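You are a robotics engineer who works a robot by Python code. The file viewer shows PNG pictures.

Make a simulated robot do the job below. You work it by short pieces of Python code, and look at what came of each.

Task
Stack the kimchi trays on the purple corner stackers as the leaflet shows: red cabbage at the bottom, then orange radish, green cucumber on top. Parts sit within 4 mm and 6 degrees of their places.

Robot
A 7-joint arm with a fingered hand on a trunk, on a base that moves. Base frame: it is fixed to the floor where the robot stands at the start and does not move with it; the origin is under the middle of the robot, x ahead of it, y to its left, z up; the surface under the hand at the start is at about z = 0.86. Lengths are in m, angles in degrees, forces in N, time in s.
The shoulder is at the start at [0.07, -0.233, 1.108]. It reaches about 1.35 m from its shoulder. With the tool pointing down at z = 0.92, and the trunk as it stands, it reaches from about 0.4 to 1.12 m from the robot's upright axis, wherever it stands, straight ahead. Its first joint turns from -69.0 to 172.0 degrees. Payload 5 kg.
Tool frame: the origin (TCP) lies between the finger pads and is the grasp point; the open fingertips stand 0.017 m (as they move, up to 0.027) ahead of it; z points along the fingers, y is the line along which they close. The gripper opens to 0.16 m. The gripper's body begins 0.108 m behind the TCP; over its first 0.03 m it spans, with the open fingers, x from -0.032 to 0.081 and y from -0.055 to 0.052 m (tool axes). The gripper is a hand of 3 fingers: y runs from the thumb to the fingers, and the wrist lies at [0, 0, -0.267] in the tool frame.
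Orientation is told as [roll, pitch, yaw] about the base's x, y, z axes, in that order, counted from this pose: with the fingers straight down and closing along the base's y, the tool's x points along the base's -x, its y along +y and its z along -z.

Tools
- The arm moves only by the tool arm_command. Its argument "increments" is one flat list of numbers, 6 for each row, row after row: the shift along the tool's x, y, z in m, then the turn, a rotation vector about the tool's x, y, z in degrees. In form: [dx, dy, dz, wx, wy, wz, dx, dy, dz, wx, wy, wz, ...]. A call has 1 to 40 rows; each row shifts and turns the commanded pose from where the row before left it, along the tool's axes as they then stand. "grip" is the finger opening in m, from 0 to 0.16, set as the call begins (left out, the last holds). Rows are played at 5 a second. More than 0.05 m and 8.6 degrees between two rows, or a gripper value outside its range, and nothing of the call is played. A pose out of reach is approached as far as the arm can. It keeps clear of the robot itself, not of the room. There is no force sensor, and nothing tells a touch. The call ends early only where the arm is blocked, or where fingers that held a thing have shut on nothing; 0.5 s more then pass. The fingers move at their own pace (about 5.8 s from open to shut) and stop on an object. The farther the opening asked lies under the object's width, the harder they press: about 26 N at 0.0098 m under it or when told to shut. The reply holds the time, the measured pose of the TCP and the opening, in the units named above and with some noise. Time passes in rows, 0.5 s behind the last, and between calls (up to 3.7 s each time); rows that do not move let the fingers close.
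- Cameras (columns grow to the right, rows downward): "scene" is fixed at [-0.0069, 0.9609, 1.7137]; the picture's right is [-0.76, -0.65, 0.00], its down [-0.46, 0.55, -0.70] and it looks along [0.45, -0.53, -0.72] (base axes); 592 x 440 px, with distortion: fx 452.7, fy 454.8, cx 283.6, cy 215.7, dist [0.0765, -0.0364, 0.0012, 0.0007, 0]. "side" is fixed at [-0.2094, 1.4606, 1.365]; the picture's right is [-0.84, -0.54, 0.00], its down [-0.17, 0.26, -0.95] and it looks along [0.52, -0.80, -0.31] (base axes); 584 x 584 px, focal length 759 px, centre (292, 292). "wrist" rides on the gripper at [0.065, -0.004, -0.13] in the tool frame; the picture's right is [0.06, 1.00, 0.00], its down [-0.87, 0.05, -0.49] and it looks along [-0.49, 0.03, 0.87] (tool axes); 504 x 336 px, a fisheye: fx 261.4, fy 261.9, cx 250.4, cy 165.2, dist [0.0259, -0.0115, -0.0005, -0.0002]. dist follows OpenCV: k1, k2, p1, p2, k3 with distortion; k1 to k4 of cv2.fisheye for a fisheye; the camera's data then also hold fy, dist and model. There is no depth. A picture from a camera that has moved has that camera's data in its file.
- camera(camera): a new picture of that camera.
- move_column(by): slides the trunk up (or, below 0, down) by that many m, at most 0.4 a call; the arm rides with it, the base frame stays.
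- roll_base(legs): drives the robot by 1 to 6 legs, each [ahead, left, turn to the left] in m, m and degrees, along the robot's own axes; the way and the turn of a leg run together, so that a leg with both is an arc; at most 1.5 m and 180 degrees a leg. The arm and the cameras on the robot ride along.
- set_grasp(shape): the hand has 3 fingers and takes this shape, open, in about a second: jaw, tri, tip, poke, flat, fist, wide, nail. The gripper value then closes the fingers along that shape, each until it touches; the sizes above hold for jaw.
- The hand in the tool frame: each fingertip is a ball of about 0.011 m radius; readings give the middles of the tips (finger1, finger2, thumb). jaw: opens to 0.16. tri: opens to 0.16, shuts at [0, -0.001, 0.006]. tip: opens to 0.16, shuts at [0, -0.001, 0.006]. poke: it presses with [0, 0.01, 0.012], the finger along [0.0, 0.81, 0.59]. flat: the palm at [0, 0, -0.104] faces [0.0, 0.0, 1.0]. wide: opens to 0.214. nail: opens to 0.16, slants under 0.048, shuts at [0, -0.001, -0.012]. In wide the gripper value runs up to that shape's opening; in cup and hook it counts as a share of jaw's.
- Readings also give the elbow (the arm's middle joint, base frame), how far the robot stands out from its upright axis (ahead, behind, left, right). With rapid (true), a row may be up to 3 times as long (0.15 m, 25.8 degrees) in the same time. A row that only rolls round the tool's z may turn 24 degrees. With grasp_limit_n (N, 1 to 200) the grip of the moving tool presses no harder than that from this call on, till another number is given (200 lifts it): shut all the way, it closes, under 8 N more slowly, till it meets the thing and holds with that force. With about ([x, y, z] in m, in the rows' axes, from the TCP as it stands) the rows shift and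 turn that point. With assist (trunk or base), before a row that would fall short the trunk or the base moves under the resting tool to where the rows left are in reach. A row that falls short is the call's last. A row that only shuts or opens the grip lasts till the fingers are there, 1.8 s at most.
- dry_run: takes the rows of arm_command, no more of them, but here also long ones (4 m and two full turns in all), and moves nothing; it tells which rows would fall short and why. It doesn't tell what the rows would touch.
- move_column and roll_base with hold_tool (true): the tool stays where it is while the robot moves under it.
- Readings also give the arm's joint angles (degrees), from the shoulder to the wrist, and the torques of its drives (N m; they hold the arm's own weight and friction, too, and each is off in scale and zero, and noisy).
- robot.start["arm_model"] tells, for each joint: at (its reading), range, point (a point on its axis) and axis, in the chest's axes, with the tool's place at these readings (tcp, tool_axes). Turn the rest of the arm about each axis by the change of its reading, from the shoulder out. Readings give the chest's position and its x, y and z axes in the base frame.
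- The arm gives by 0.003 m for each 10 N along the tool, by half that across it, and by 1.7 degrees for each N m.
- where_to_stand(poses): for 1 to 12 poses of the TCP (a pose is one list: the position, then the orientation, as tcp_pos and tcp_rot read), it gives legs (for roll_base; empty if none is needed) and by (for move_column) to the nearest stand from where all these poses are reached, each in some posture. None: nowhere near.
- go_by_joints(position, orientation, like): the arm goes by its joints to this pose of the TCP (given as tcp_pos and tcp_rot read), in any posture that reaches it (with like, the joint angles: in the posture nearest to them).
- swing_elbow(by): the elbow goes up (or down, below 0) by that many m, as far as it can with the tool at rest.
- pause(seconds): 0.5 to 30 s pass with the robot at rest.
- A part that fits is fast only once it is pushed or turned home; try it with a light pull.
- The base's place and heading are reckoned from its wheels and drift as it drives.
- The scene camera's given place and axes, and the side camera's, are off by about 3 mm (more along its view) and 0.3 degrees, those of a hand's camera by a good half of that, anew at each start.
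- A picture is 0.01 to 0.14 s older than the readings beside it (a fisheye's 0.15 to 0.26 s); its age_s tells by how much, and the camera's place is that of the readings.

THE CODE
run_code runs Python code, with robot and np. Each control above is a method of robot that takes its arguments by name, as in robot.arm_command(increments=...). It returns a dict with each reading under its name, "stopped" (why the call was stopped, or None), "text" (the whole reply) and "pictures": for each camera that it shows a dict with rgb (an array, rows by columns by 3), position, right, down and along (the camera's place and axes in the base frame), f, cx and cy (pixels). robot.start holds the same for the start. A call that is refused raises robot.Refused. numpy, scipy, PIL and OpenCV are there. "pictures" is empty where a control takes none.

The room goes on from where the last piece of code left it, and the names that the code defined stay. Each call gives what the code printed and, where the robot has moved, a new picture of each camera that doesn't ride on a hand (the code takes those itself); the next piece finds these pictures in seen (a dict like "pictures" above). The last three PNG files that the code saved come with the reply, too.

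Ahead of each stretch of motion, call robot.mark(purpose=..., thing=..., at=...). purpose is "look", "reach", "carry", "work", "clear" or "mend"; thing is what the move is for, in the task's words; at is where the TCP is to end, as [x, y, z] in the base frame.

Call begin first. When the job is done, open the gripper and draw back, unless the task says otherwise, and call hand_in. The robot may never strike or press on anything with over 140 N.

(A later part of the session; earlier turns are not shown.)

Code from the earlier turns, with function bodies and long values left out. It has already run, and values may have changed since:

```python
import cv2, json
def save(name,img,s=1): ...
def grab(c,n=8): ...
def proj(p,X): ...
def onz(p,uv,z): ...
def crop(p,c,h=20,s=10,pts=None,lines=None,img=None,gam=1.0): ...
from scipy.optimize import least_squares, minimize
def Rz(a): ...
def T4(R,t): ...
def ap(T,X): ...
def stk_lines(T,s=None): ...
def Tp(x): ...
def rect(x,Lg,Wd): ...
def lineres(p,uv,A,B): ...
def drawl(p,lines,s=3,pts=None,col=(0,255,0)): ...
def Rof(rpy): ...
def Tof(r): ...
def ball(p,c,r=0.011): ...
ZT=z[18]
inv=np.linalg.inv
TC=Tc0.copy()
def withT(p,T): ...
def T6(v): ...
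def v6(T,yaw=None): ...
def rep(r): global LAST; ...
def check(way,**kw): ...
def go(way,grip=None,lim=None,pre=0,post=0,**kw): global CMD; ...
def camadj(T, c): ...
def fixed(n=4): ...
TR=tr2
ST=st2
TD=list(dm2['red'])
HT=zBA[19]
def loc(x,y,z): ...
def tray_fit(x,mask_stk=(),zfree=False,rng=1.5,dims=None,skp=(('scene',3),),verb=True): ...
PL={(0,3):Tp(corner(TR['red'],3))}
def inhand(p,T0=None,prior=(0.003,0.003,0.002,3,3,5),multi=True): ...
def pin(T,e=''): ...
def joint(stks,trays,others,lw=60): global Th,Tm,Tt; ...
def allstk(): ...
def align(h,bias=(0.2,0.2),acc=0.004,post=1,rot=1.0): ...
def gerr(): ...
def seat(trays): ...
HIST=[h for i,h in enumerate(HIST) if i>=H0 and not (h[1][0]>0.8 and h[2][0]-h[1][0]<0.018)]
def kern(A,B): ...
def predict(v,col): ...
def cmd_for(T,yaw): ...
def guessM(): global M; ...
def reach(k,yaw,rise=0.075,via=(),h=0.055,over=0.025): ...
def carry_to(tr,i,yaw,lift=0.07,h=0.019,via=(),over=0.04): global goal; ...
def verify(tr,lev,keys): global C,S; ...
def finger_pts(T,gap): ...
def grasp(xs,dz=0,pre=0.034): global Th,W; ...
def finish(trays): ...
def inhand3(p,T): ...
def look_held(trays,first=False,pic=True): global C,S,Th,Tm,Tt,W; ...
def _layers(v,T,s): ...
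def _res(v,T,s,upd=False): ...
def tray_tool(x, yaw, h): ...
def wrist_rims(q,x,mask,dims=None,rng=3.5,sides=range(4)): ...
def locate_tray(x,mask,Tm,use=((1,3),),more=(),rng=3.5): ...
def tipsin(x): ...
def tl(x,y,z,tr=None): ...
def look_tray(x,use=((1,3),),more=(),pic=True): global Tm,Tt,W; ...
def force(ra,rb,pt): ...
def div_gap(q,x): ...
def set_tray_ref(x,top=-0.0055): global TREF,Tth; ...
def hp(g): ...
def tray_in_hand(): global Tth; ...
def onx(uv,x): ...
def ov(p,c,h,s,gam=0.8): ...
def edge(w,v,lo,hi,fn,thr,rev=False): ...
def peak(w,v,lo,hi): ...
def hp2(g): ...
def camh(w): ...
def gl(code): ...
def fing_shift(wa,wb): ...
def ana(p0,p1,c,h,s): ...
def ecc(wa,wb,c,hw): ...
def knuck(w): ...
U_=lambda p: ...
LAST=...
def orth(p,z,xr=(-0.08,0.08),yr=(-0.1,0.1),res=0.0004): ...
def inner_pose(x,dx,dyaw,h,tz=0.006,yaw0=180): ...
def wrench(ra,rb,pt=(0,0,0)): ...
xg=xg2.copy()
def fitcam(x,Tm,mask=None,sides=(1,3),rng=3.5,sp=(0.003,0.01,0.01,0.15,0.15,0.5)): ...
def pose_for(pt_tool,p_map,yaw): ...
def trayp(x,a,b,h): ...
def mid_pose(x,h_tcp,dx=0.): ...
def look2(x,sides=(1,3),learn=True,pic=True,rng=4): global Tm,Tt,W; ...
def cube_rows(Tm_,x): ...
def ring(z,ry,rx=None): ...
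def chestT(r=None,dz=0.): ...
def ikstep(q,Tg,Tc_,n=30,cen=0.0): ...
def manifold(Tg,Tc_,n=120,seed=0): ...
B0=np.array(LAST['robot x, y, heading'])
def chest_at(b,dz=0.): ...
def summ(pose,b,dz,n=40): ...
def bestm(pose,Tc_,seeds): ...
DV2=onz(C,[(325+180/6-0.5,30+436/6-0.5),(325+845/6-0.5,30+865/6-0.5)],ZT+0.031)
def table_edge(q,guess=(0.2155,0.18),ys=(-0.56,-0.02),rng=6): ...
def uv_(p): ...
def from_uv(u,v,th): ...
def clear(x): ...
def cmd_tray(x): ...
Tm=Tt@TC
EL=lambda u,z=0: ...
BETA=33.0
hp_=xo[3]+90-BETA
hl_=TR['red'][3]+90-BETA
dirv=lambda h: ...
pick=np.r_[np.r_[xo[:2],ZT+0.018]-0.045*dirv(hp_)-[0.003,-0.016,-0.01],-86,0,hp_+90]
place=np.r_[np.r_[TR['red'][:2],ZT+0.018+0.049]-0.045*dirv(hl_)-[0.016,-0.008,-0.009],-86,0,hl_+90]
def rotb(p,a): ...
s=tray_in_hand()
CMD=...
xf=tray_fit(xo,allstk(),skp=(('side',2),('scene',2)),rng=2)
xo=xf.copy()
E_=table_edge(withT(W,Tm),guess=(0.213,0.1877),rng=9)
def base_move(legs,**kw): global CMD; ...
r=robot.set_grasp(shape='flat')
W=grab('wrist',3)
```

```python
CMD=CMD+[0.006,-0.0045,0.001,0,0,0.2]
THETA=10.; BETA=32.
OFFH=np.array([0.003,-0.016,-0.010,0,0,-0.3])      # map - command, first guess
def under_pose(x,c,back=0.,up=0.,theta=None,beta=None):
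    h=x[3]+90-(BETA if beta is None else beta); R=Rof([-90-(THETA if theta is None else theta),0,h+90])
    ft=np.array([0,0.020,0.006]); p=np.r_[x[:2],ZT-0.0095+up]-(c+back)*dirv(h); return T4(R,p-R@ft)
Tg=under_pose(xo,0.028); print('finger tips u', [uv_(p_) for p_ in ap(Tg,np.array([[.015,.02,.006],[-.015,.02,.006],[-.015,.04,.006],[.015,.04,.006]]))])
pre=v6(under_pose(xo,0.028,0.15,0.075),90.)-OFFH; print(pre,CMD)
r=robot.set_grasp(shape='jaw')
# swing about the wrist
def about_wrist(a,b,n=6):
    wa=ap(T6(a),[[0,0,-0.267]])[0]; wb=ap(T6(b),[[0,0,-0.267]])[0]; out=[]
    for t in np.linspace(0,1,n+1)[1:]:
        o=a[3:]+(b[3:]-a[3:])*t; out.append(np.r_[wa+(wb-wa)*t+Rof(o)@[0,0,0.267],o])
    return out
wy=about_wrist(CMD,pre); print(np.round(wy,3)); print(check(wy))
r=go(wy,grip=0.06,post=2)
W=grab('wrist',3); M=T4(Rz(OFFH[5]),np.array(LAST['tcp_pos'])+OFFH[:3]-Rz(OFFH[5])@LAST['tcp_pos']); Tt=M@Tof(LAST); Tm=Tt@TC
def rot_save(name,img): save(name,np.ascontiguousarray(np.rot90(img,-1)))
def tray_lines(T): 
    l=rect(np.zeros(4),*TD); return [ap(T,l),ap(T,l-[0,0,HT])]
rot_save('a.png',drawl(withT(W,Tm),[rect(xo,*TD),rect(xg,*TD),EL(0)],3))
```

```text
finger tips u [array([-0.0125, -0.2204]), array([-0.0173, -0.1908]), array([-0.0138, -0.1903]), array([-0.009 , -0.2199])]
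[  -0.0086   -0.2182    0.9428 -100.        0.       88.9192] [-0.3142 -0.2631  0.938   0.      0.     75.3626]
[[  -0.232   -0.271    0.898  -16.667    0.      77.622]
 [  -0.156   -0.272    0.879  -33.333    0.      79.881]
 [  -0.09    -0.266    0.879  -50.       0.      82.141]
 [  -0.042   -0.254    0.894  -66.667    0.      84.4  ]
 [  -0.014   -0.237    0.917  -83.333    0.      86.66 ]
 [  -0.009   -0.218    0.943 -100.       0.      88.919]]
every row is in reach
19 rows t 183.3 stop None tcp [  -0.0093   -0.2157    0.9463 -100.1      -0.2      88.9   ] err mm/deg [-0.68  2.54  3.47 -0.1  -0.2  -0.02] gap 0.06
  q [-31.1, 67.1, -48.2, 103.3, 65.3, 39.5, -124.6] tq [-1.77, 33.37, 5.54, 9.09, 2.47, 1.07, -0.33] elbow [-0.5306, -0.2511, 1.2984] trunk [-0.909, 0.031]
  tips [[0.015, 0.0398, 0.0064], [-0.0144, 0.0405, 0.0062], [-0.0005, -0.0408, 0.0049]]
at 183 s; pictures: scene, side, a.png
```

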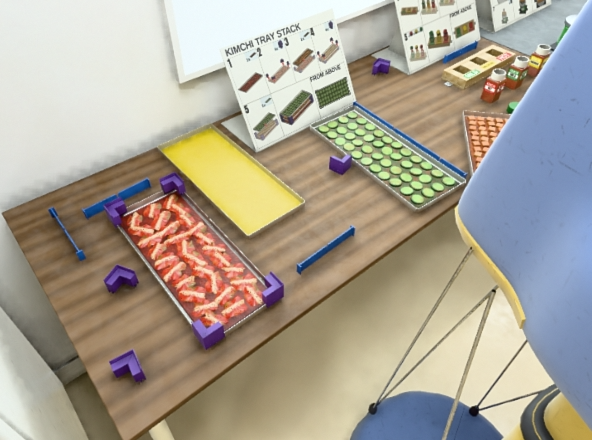

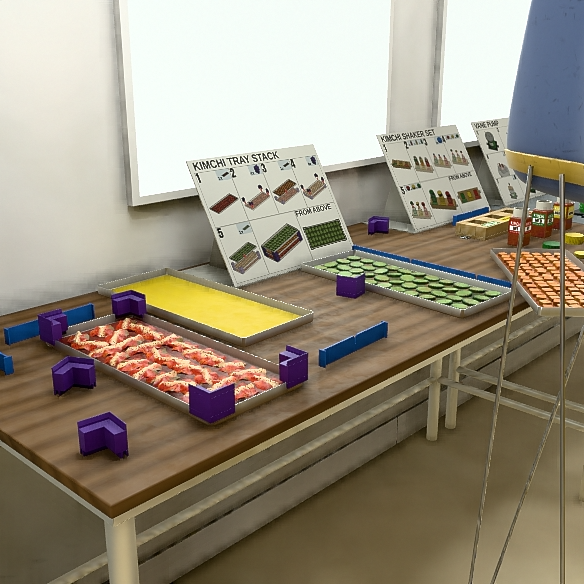

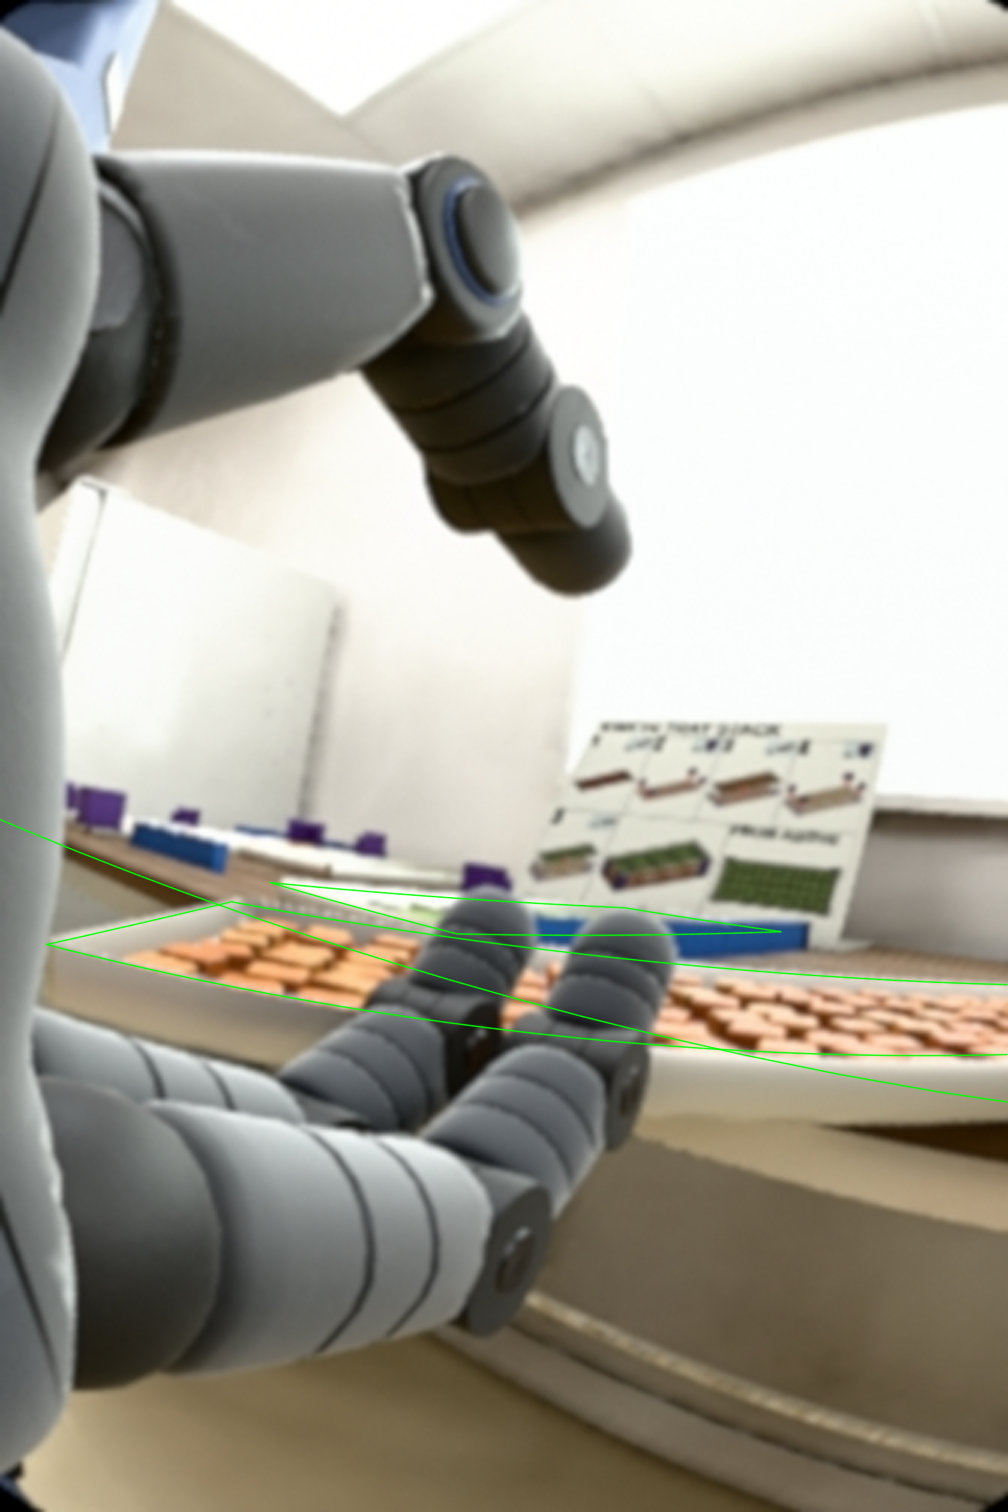

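```python
W=grab('wrist',8); q=withT(W,Tm)
LF=np.array([[0.763,0.186,ZT],[0.685,-0.236,ZT],[0.833,-0.26,1.118],[0.912,0.156,1.118],[0.763,0.186,ZT]])
L_=tray_lines(Tp(xo))+[rect(xg,*TD),EL(0),LF,DV2]
for x_ in list(PL.values())+[ST[5]]: L_+=list(stk_lines(x_))
def rc(q,c,h,s,L,gam=1.0): return np.ascontiguousarray(np.rot90(crop(q,c,h,s,lines=L,gam=gam),-1))
save('a.png',np.vstack([np.hstack([rc(q,(300,55),50,8,L),rc(q,(305,270),70,6,L)[20:-20]]) for L in (None,L_)]))
save('b.png',np.vstack([rc(q,(360,285),55,9,L)[200:-250] for L in (None,L_)]))
```

```text
Traceback (most recent call last):
  File "code115", line 4, in <module>
    for x_ in list(PL.values())+[ST[5]]: L_+=list(stk_lines(x_))
                                                  ~~~~~~~~~^^^^
  File "code6", line 53, in stk_lines
    return [ap(T,np.array(l)) for l in ls]
            ~~^^^^^^^^^^^^^^^
  File "code5", line 11, in ap
    def ap(T,X): return np.atleast_2d(X)@T[:3,:3].T+T[:3,3]
                                         ~^^^^^^^
IndexError: too many indices for array: array is 1-dimensional, but 2 were indexed
at 183 s; pictures: none, as the robot has not moved
```

```python
L_=tray_lines(Tp(xo))+[rect(xg,*TD),EL(0),LF,DV2]
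for x_ in allstk(): L_+=list(stk_lines(x_))
def rc(q,c,h,s,L,gam=1.0): return np.ascontiguousarray(np.rot90(crop(q,c,h,s,lines=L,gam=gam),-1))
save('a.png',np.vstack([np.hstack([rc(q,(305,255),70,6,L)[120:-120],rc(q,(300,85),85,5,L)[100:-150]]) for L in (None,L_)]))
save('b.png',np.vstack([rc(q,(360,60),60,10,L)[250:-300] for L in (None,L_)]))
```

```text
at 183 s; pictures: a.png, b.png
```

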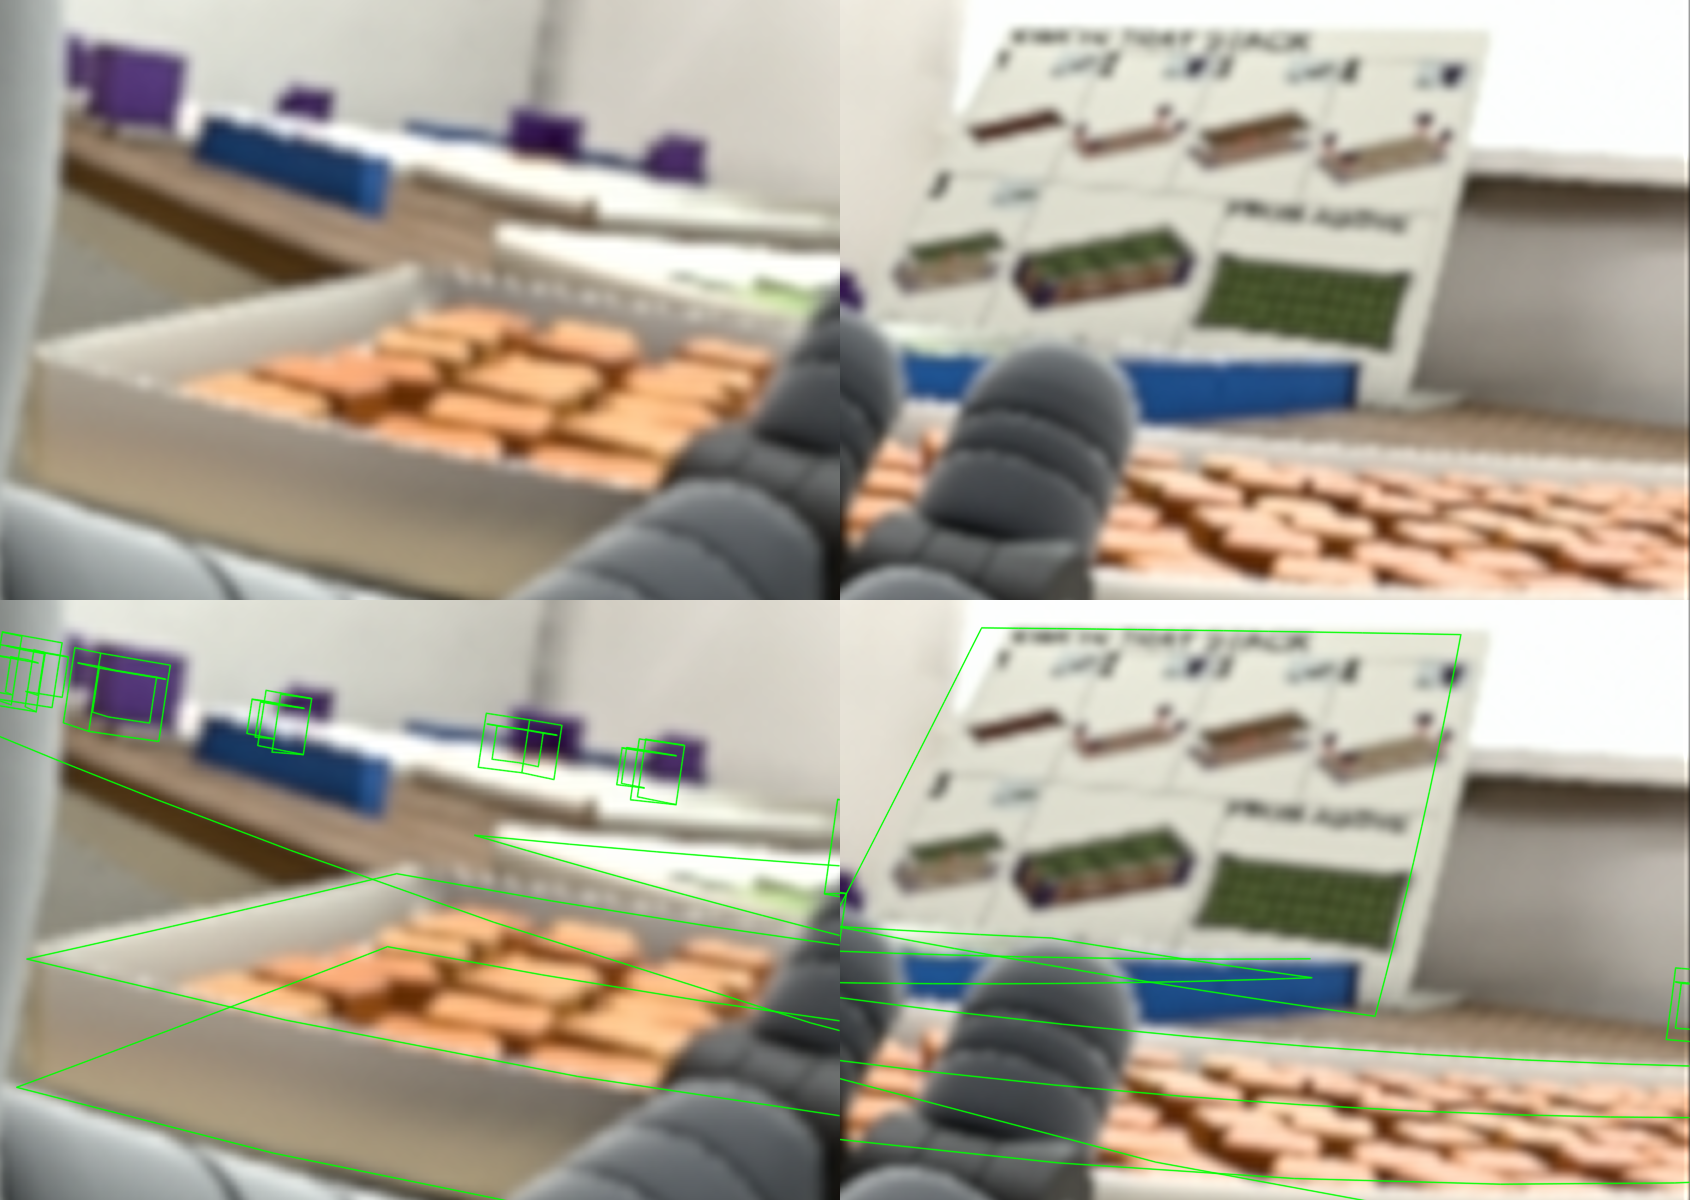

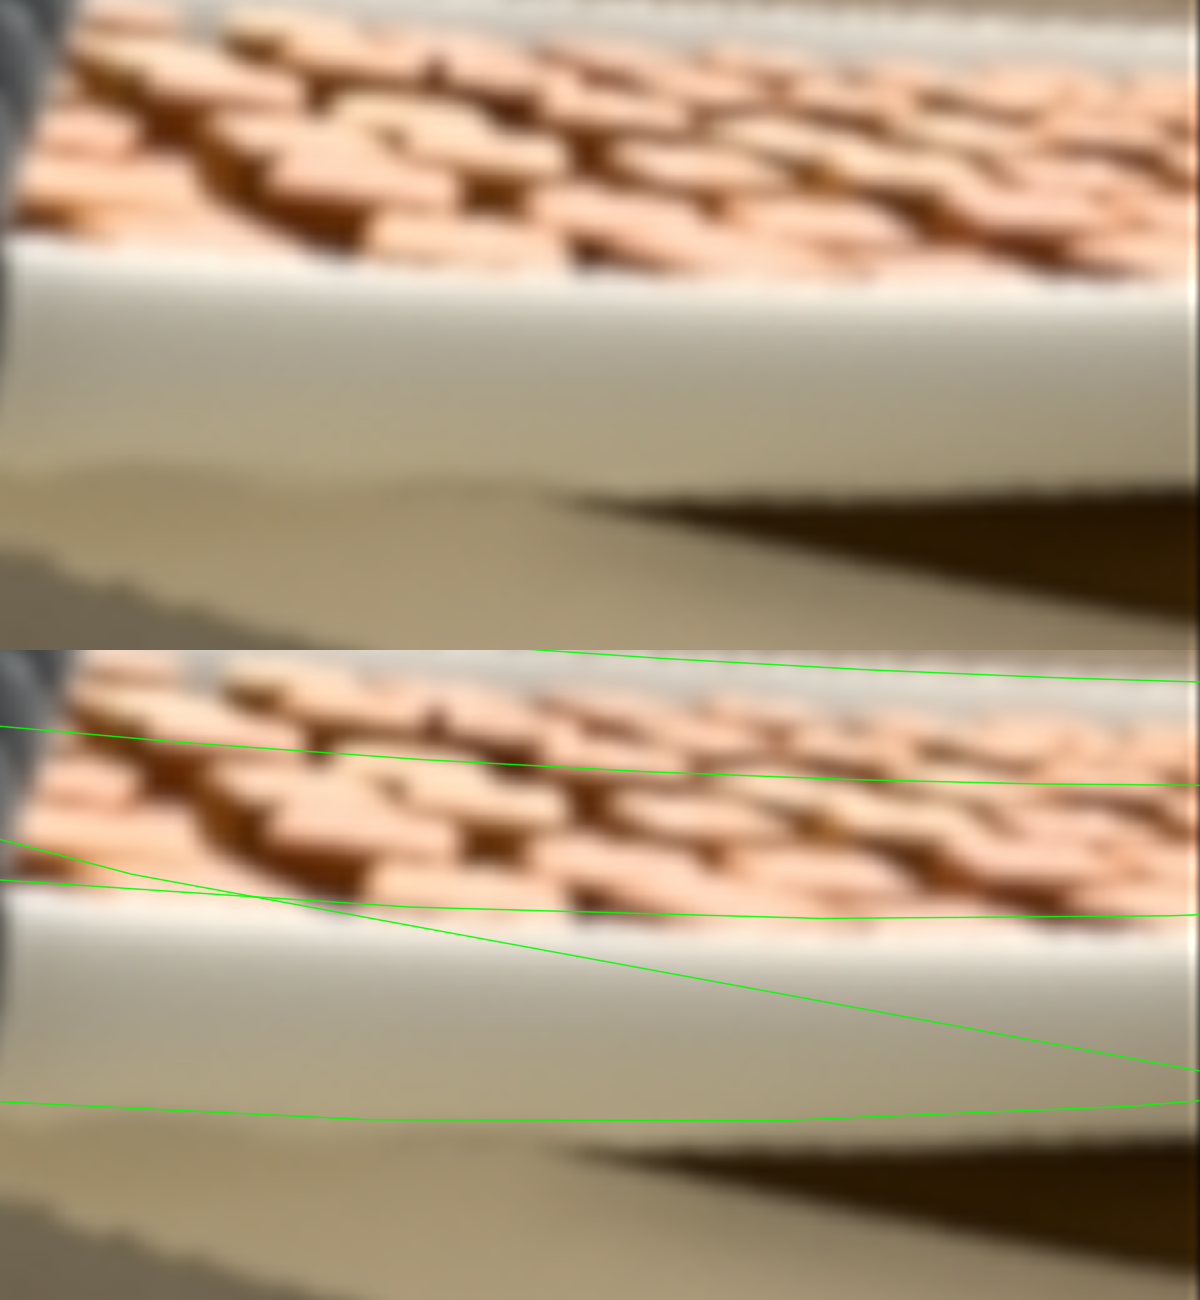

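```python
def near_pt(q,P3,uv):
    P3=np.concatenate([np.array(l) for l in P3]); return P3[np.argmin(np.linalg.norm(proj(q,P3)-uv,axis=1))]
def pan(c,h,s,top): return lambda x,y:np.array([c[0]-h+(y+top+0.5)/s-0.5,c[1]-h+(2*h*s-1-x+0.5)/s-0.5])
p1_=pan((305,255),70,6,120); p2_=pan((300,85),85,5,100); p3_=pan((360,60),60,10,250)
dense=lambda l:[np.concatenate([np.linspace(l[i],l[i+1],400) for i in range(len(l)-1)])]
PT_=[(p1_(170,65),p1_(187,60),0.5),(p1_(684,145),p1_(707,143),0.5),(p1_(561,125),p1_(583,122),0.5),(p1_(311,98),p1_(333,94),0.5),(p1_(476,236),p1_(494,230),0.7),(p1_(397,273),p1_(418,268),1.2),(p1_(27,358),p1_(26,353),1.2),
     (p2_(621,35),p2_(650,32),1.5),(p2_(142,28),p2_(167,29),1.5),(p2_(471,358),p2_(506,365),1.5)]
PT_=[(near_pt(q,L_,a),b,s_) for a,b,s_ in PT_]; l_=rect(xo,*TD)
LN_=[(1,np.array([p3_(0,241),p3_(340,259),p3_(610,274),p3_(1100,285),p1_(650,490),p1_(300,425)])),(3,np.array([p3_(1100,25),p3_(700,8),p1_(600,292),p1_(740,316)])),(2,np.array([p1_(200,313)]))]
T0_=Tm.copy()
f=lambda c:np.r_[np.concatenate([(proj(withT(W,camadj(T0_,c)),[X_])[0]-b)/s_ for X_,b,s_ in PT_]),np.concatenate([lineres(withT(W,camadj(T0_,c)),uv,l_[i],l_[i+1])/0.5 for i,uv in LN_]),c/[0.015,0.015,0.004,0.4,0.4,2]]
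s=least_squares(f,np.zeros(6),x_scale=[1e-3]*3+[.3]*3); print(np.round(s.x*[1e3,1e3,1e3,1,1,1],2),np.round(np.sqrt(np.diag(np.linalg.inv(s.jac.T@s.jac)))*[1e3,1e3,1e3,1,1,1],2),np.round(s.fun,1))
Tm=camadj(T0_,s.x); Tt=Tm@inv(TC); print(v6(Tt,90.),v6(Tt,90.)-CMD,v6(Tt,90.)-v6(Tof(LAST),90.))
rot_save('a.png',drawl(withT(W,Tm),L_,3)[:,650:1250])
```

```text
[10.28 14.7  -3.5  -0.24 -0.04  0.71] [1.77 2.84 0.68 0.07 0.1  0.1 ] [-0.9  0.  -0.5 -0.5 -0.3 -0.3 -0.3  0.8 -0.2 -0.7 -0.1  0.1  0.   0.8 -0.4 -0.6 -0.9  0.  -0.9  0.2 -0.6  0.7  0.2 -0.8 -0.4 -1.3 -0.4  0.4 -2.5 -2.1 -0.6
  0.7  1.  -0.9 -0.6 -0.1  0.4]
[   0.0044   -0.2175    0.9329 -100.1433    0.0351   89.3147] [ 0.013   0.0007 -0.0099 -0.1433  0.0351  0.3955] [ 0.0137 -0.0018 -0.0134 -0.0433  0.2351  0.4147]
at 183 s; pictures: a.png
```

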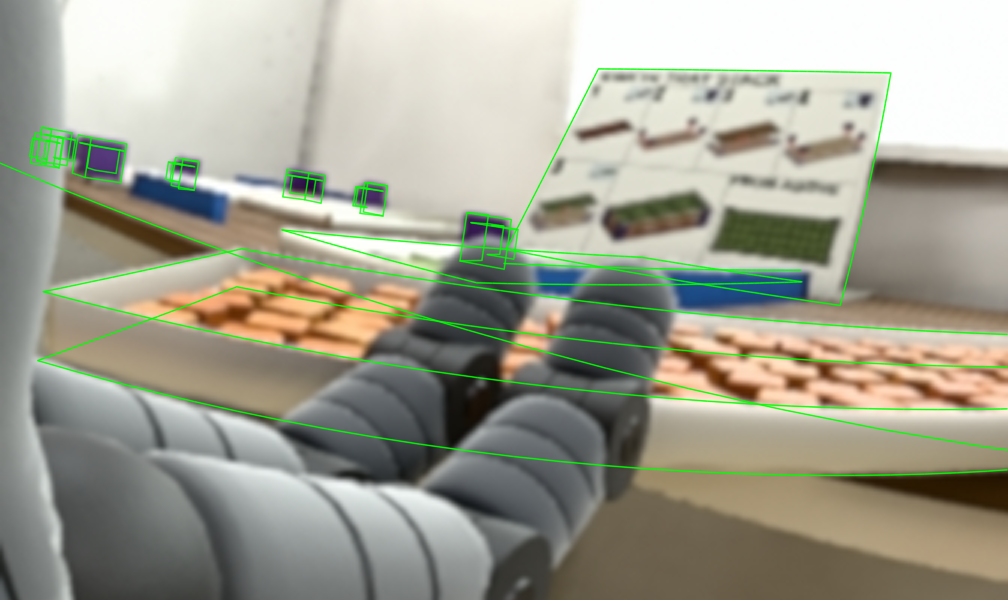

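```python
THETA=8.
OFFH=v6(Tt,90.)-CMD; OFFR=v6(Tt,90.)-v6(Tof(LAST),90.)
def gu(*a,**k): return v6(under_pose(*a,**k),CMD[5])-OFFH
def now_pose():
    global Tt,Tm
    Tt=T6(v6(Tof(LAST),CMD[5])+OFFR); Tm=Tt@TC
robot.mark(purpose='reach',thing='orange radish tray',at=gu(xo,0.028)[:3].tolist())
r=go([gu(xo,0.028,0.135,0.004),gu(xo,0.028,0.015,0.004)],grip=0.052,vmax=0.03,acc=0.007,blend=0.02,post=2); ref=r
W=grab('wrist',8); now_pose(); q=withT(W,Tm)
L_=tray_lines(Tp(xo))+[EL(0),EL(0,-0.025),LF]
L_=[dense(l)[0][::20] for l in L_]
rot_save('a.png',drawl(q,L_,3)); rot_save('b.png',cv2.resize(W['rgb'][:,170:370],None,fx=5,fy=5,interpolation=cv2.INTER_CUBIC))
```

```text
13 rows t 186.0 stop None tcp [  0.1159  -0.2345   0.873  -97.9     -0.2     88.4   ] err mm/deg [-1.13  3.7   0.92 -0.04 -0.16  0.18] gap 0.0515
  q [-16.8, 58.1, -50.0, 95.8, 50.7, 35.0, -128.8] tq [5.1, 33.21, 8.19, 11.82, 2.3, 1.02, -0.33] elbow [-0.4727, -0.2348, 1.2044] trunk [-0.909, 0.031]
  tips [[0.0156, 0.037, 0.0062], [-0.0153, 0.0361, 0.006], [0.0002, -0.0381, 0.0057]]
at 186 s; pictures: scene, side, a.png, b.png
```

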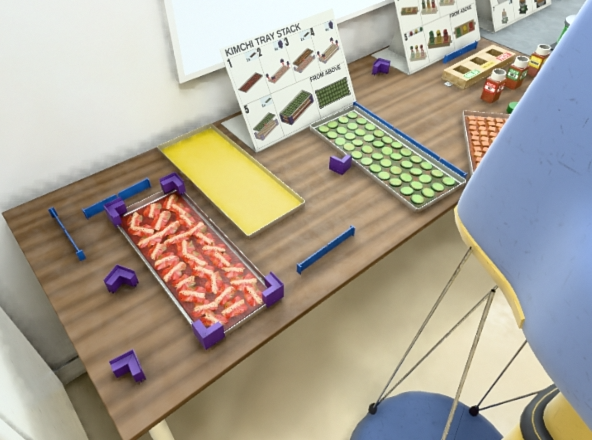

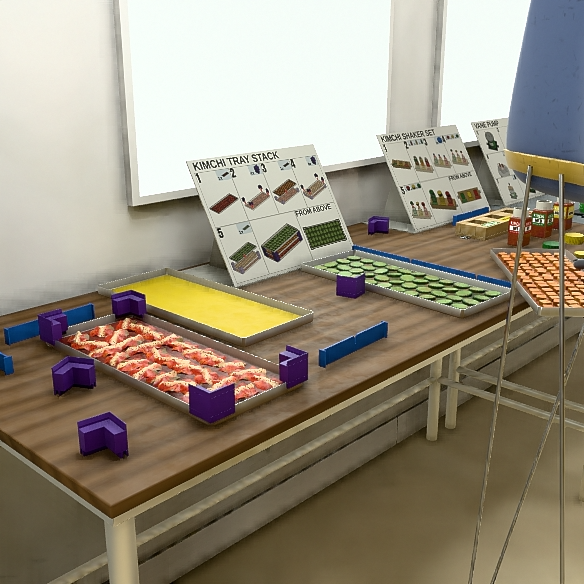

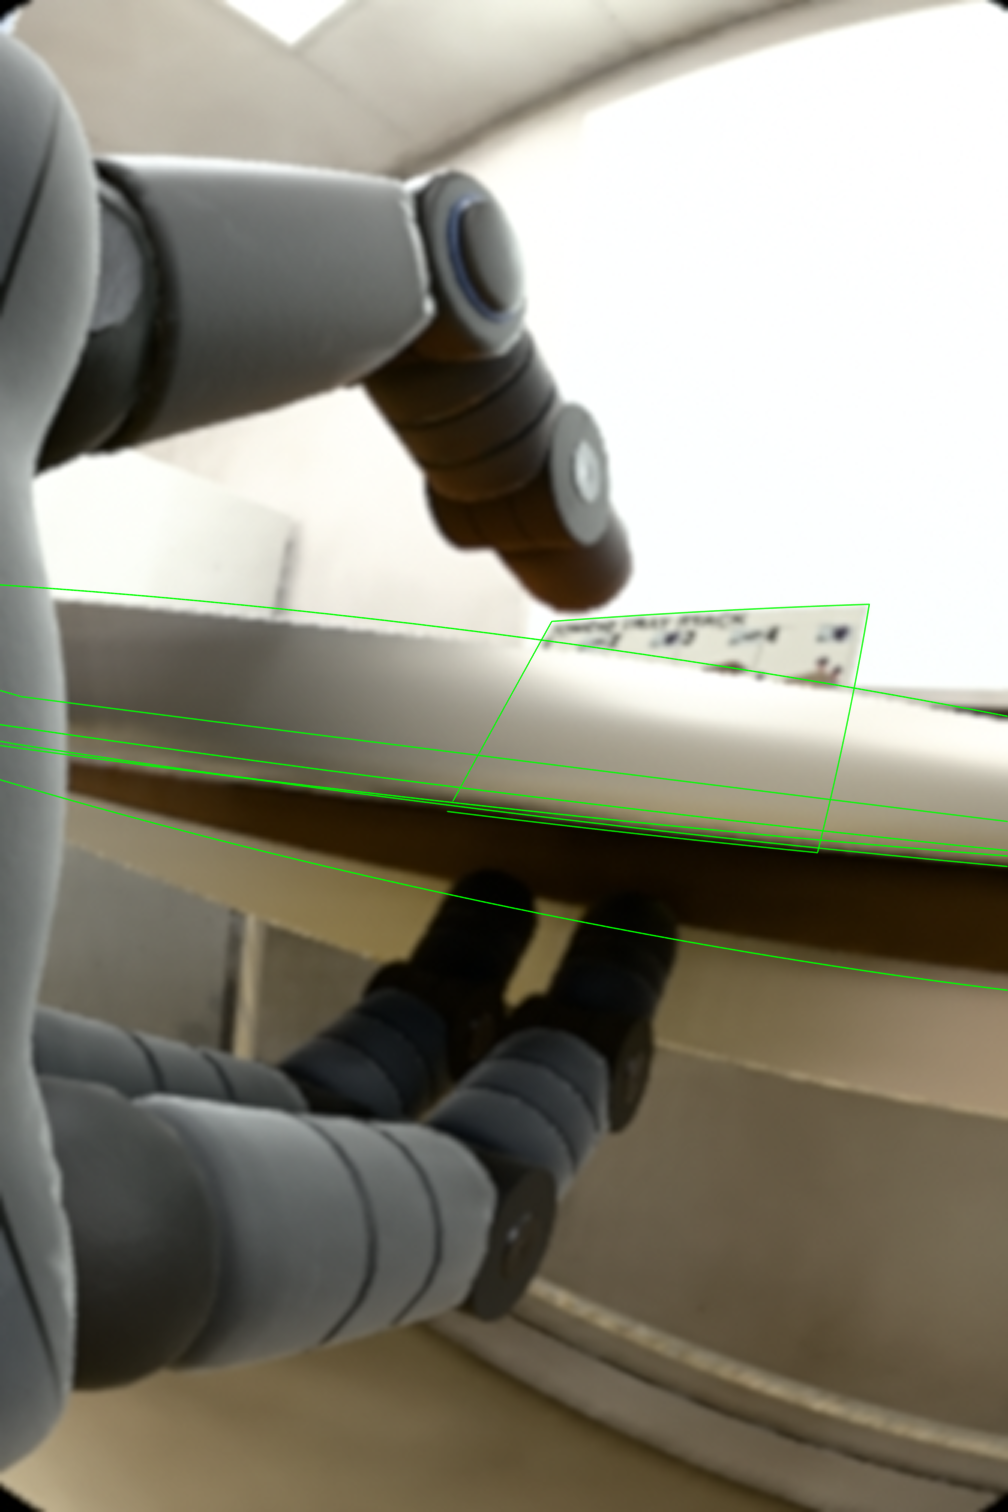

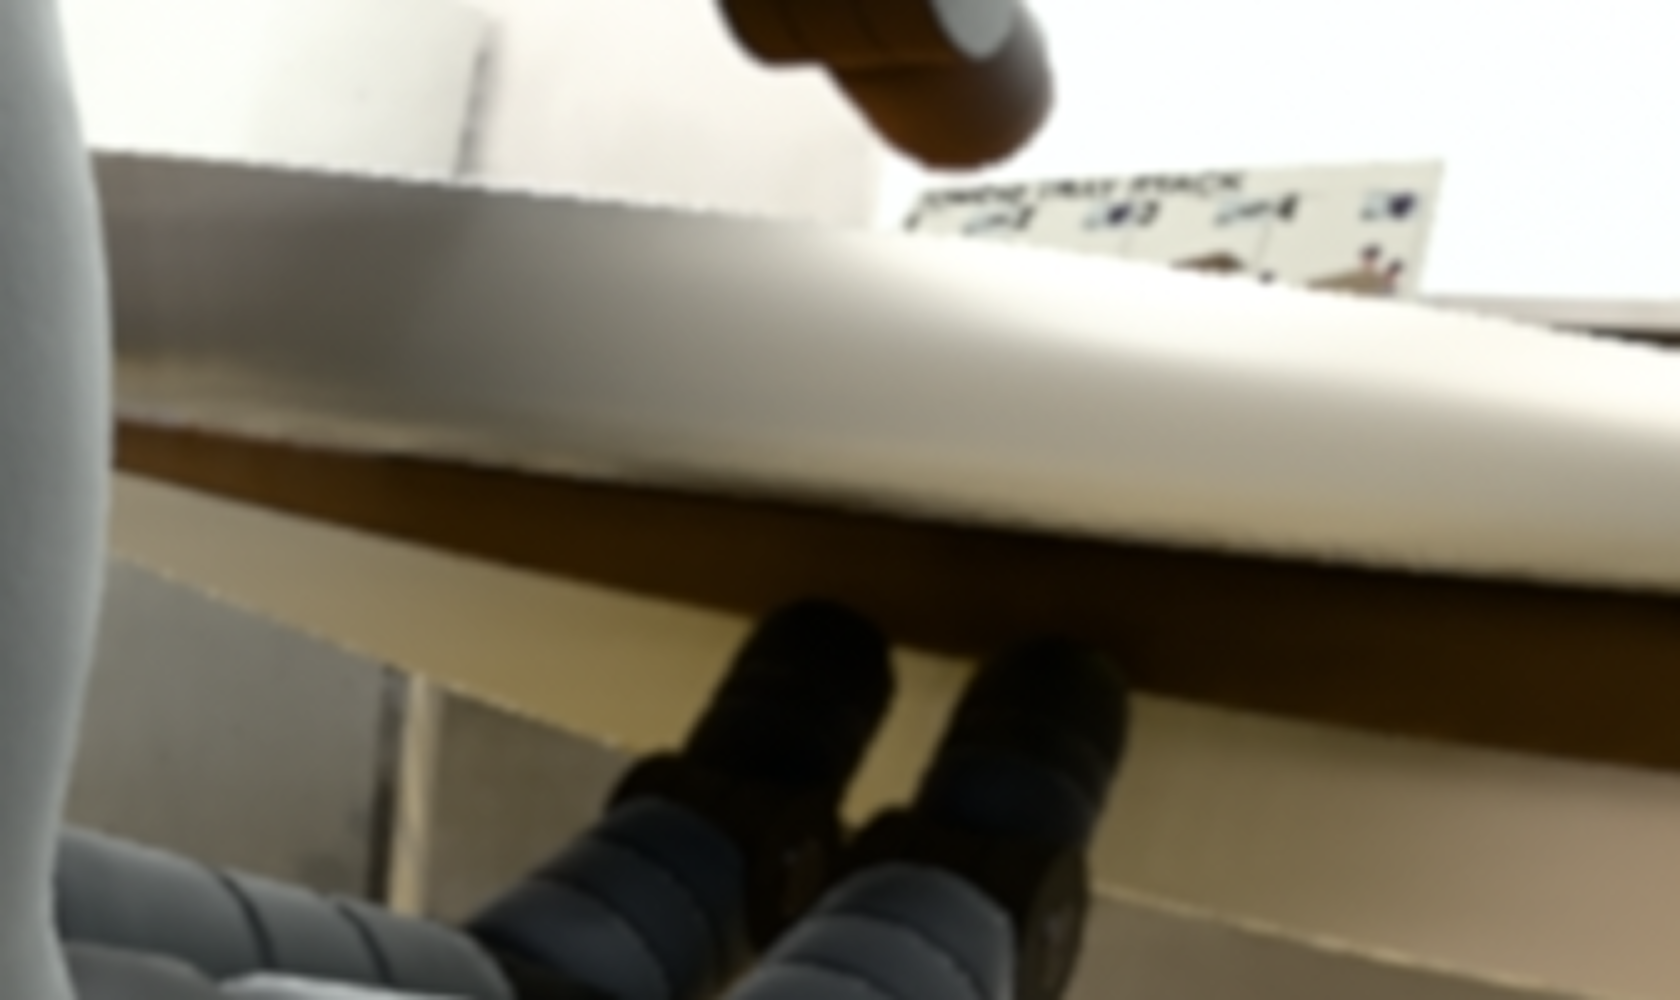

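```python
def tips_u(): return np.round([np.r_[uv_(p_),p_[2]-ZT]*1e3 for p_ in ap(Tt,np.array(LAST['fingertips']))],1).tolist()
print(tips_u(),'CoM in tool',np.round(ap(inv(Tt),[np.r_[xo[:2],ZT+0.007]])*1e3,1))
hd=dirv(xo[3]+90-BETA); lat=ap(inv(Tt),[np.r_[xo[:2],ZT+0.007]])[0,0]
g=CMD+np.r_[0.0145*hd+lat*Tt[:3,0],0,0,0]
r=go([g],grip=0.04,acc=0.003,post=1); print('F',np.round(force(ref,r,[[0,0,0]]),1)); now_pose()
print(tips_u(),'CoM in tool',np.round(ap(inv(Tt),[np.r_[xo[:2],ZT+0.007]])*1e3,1))
W=grab('wrist',4); Wu0=W; ru0=r
rot_save('a.png',drawl(withT(W,Tm),L_,3)[:,300:1250])
S,C=fixed(8); xf=tray_fit(xo,allstk(),skp=(('side',2),('scene',2),('scene',1)),rng=2)
```

```text
[[-25.3, -222.0, -24.9], [-30.7, -191.5, -24.0], [-38.5, -208.5, 49.4]] CoM in tool [[ 1.3 11.1 51.2]]
6 rows t 187.7 stop None tcp [  0.1253  -0.2385   0.8725 -97.3     -0.2     88.1   ] err mm/deg [-6.2   1.38  0.42  0.56 -0.16 -0.12] gap 0.0393
  q [-16.0, 58.0, -50.2, 96.1, 49.7, 33.6, -129.3] tq [14.93, 32.01, 13.88, 13.52, 2.98, 1.05, -0.51] elbow [-0.4691, -0.234, 1.2037] trunk [-0.909, 0.031]
  tips [[0.0155, 0.0275, 0.0046], [-0.0155, 0.0309, 0.0053], [-0.0002, -0.0322, 0.0052]]
F [-11.4   2.2  -3. ]
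[[-18.5, -224.6, -16.3], [-22.3, -193.8, -19.6], [-28.0, -210.2, 43.0]] CoM in tool [[-2.7  8.8 41.9]]
tray change mm/deg [ 0.81 -1.75  0.    0.06] [('si', 0, 11, -0.11), ('si', 1, 2, 0.07), ('si', 3, 12, 0.09), ('sc', 0, 8, 0.02), ('sc', 3, 11, -0.14)]
at 188 s; pictures: scene, side, a.png
```

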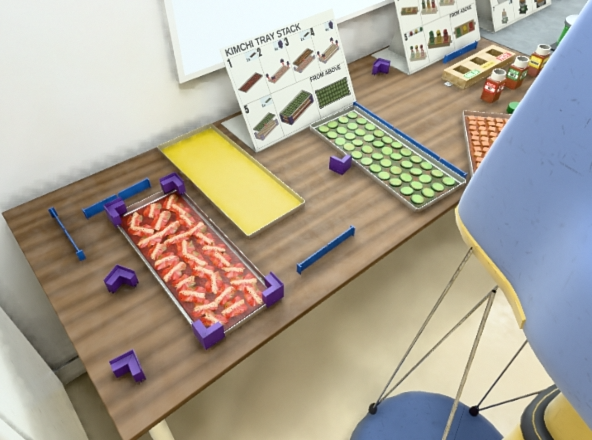

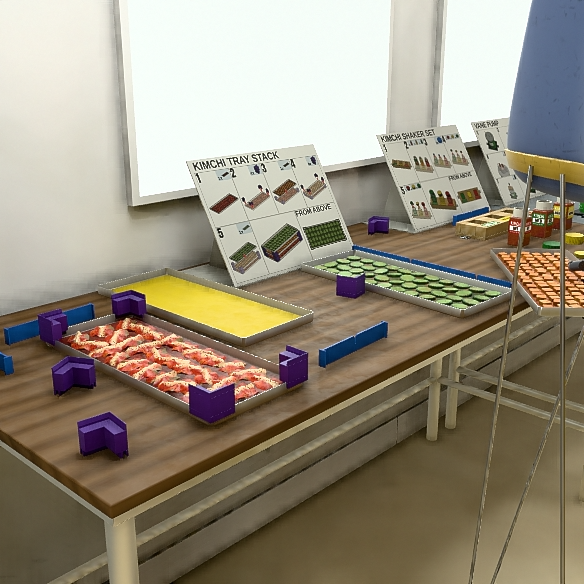

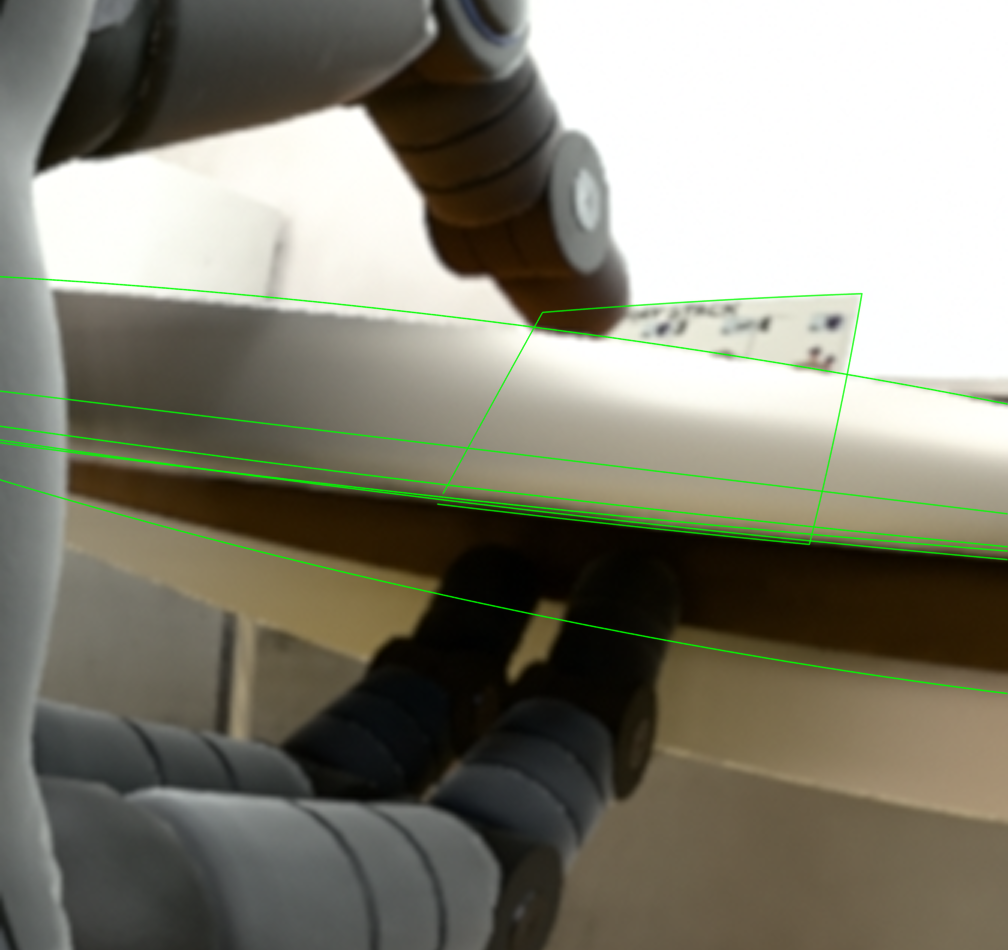

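```python
r=go([CMD-np.r_[0.0055*hd,0,0,0]],acc=0.006,post=1); print('F',np.round(force(ref,r,[[0,0,0]]),1)); now_pose(); print(tips_u())
S,C=fixed(8); tips=ap(Tt,np.array(LAST['fingertips']))
def ov2(p,c,h,s,L,gam=0.8): return crop(p,c,h,s,lines=L,gam=gam)
c_=(568,268)
save('a.png',np.hstack([ov2(S,c_,16,24,None),ov2(S,c_,16,24,[rect(xo,*TD),ball(S,tips[2])])]))
print(proj(S,tips[2:]),[np.round(proj(S,tips[2:]+d_)-proj(S,tips[2:]),2) for d_ in np.eye(3)*0.01])
W=grab('wrist',4); rot_save('b.png',cv2.resize((255*(W['rgb'][80:220,220:340]/255.)**0.5).astype(np.uint8),None,fx=8,fy=8,interpolation=cv2.INTER_CUBIC))
```

```text
3 rows t 188.8 stop None tcp [  0.1229  -0.2376   0.8727 -97.7     -0.1     88.2   ] err mm/deg [-3.1   2.14  0.62  0.16 -0.06 -0.02] gap 0.0385
  q [-16.3, 58.0, -50.0, 95.9, 50.1, 34.3, -129.1] tq [9.51, 31.4, 9.98, 10.77, 1.83, 0.52, -0.29] elbow [-0.4739, -0.2357, 1.2039] trunk [-0.909, 0.031]
  tips [[0.0159, 0.0288, 0.0076], [-0.0155, 0.0309, 0.0053], [-0.0002, -0.0322, 0.0052]]
F [-6.2  1.1  1.7]
[[-17.6, -224.1, -16.9], [-24.7, -193.4, -19.3], [-30.7, -209.7, 43.2]]
[[575.2762 267.5666]] [array([[-4.63, -0.67]]), array([[-1.09,  1.06]]), array([[ 0.51, -4.33]])]
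at 189 s; pictures: scene, side, a.png, b.png
```

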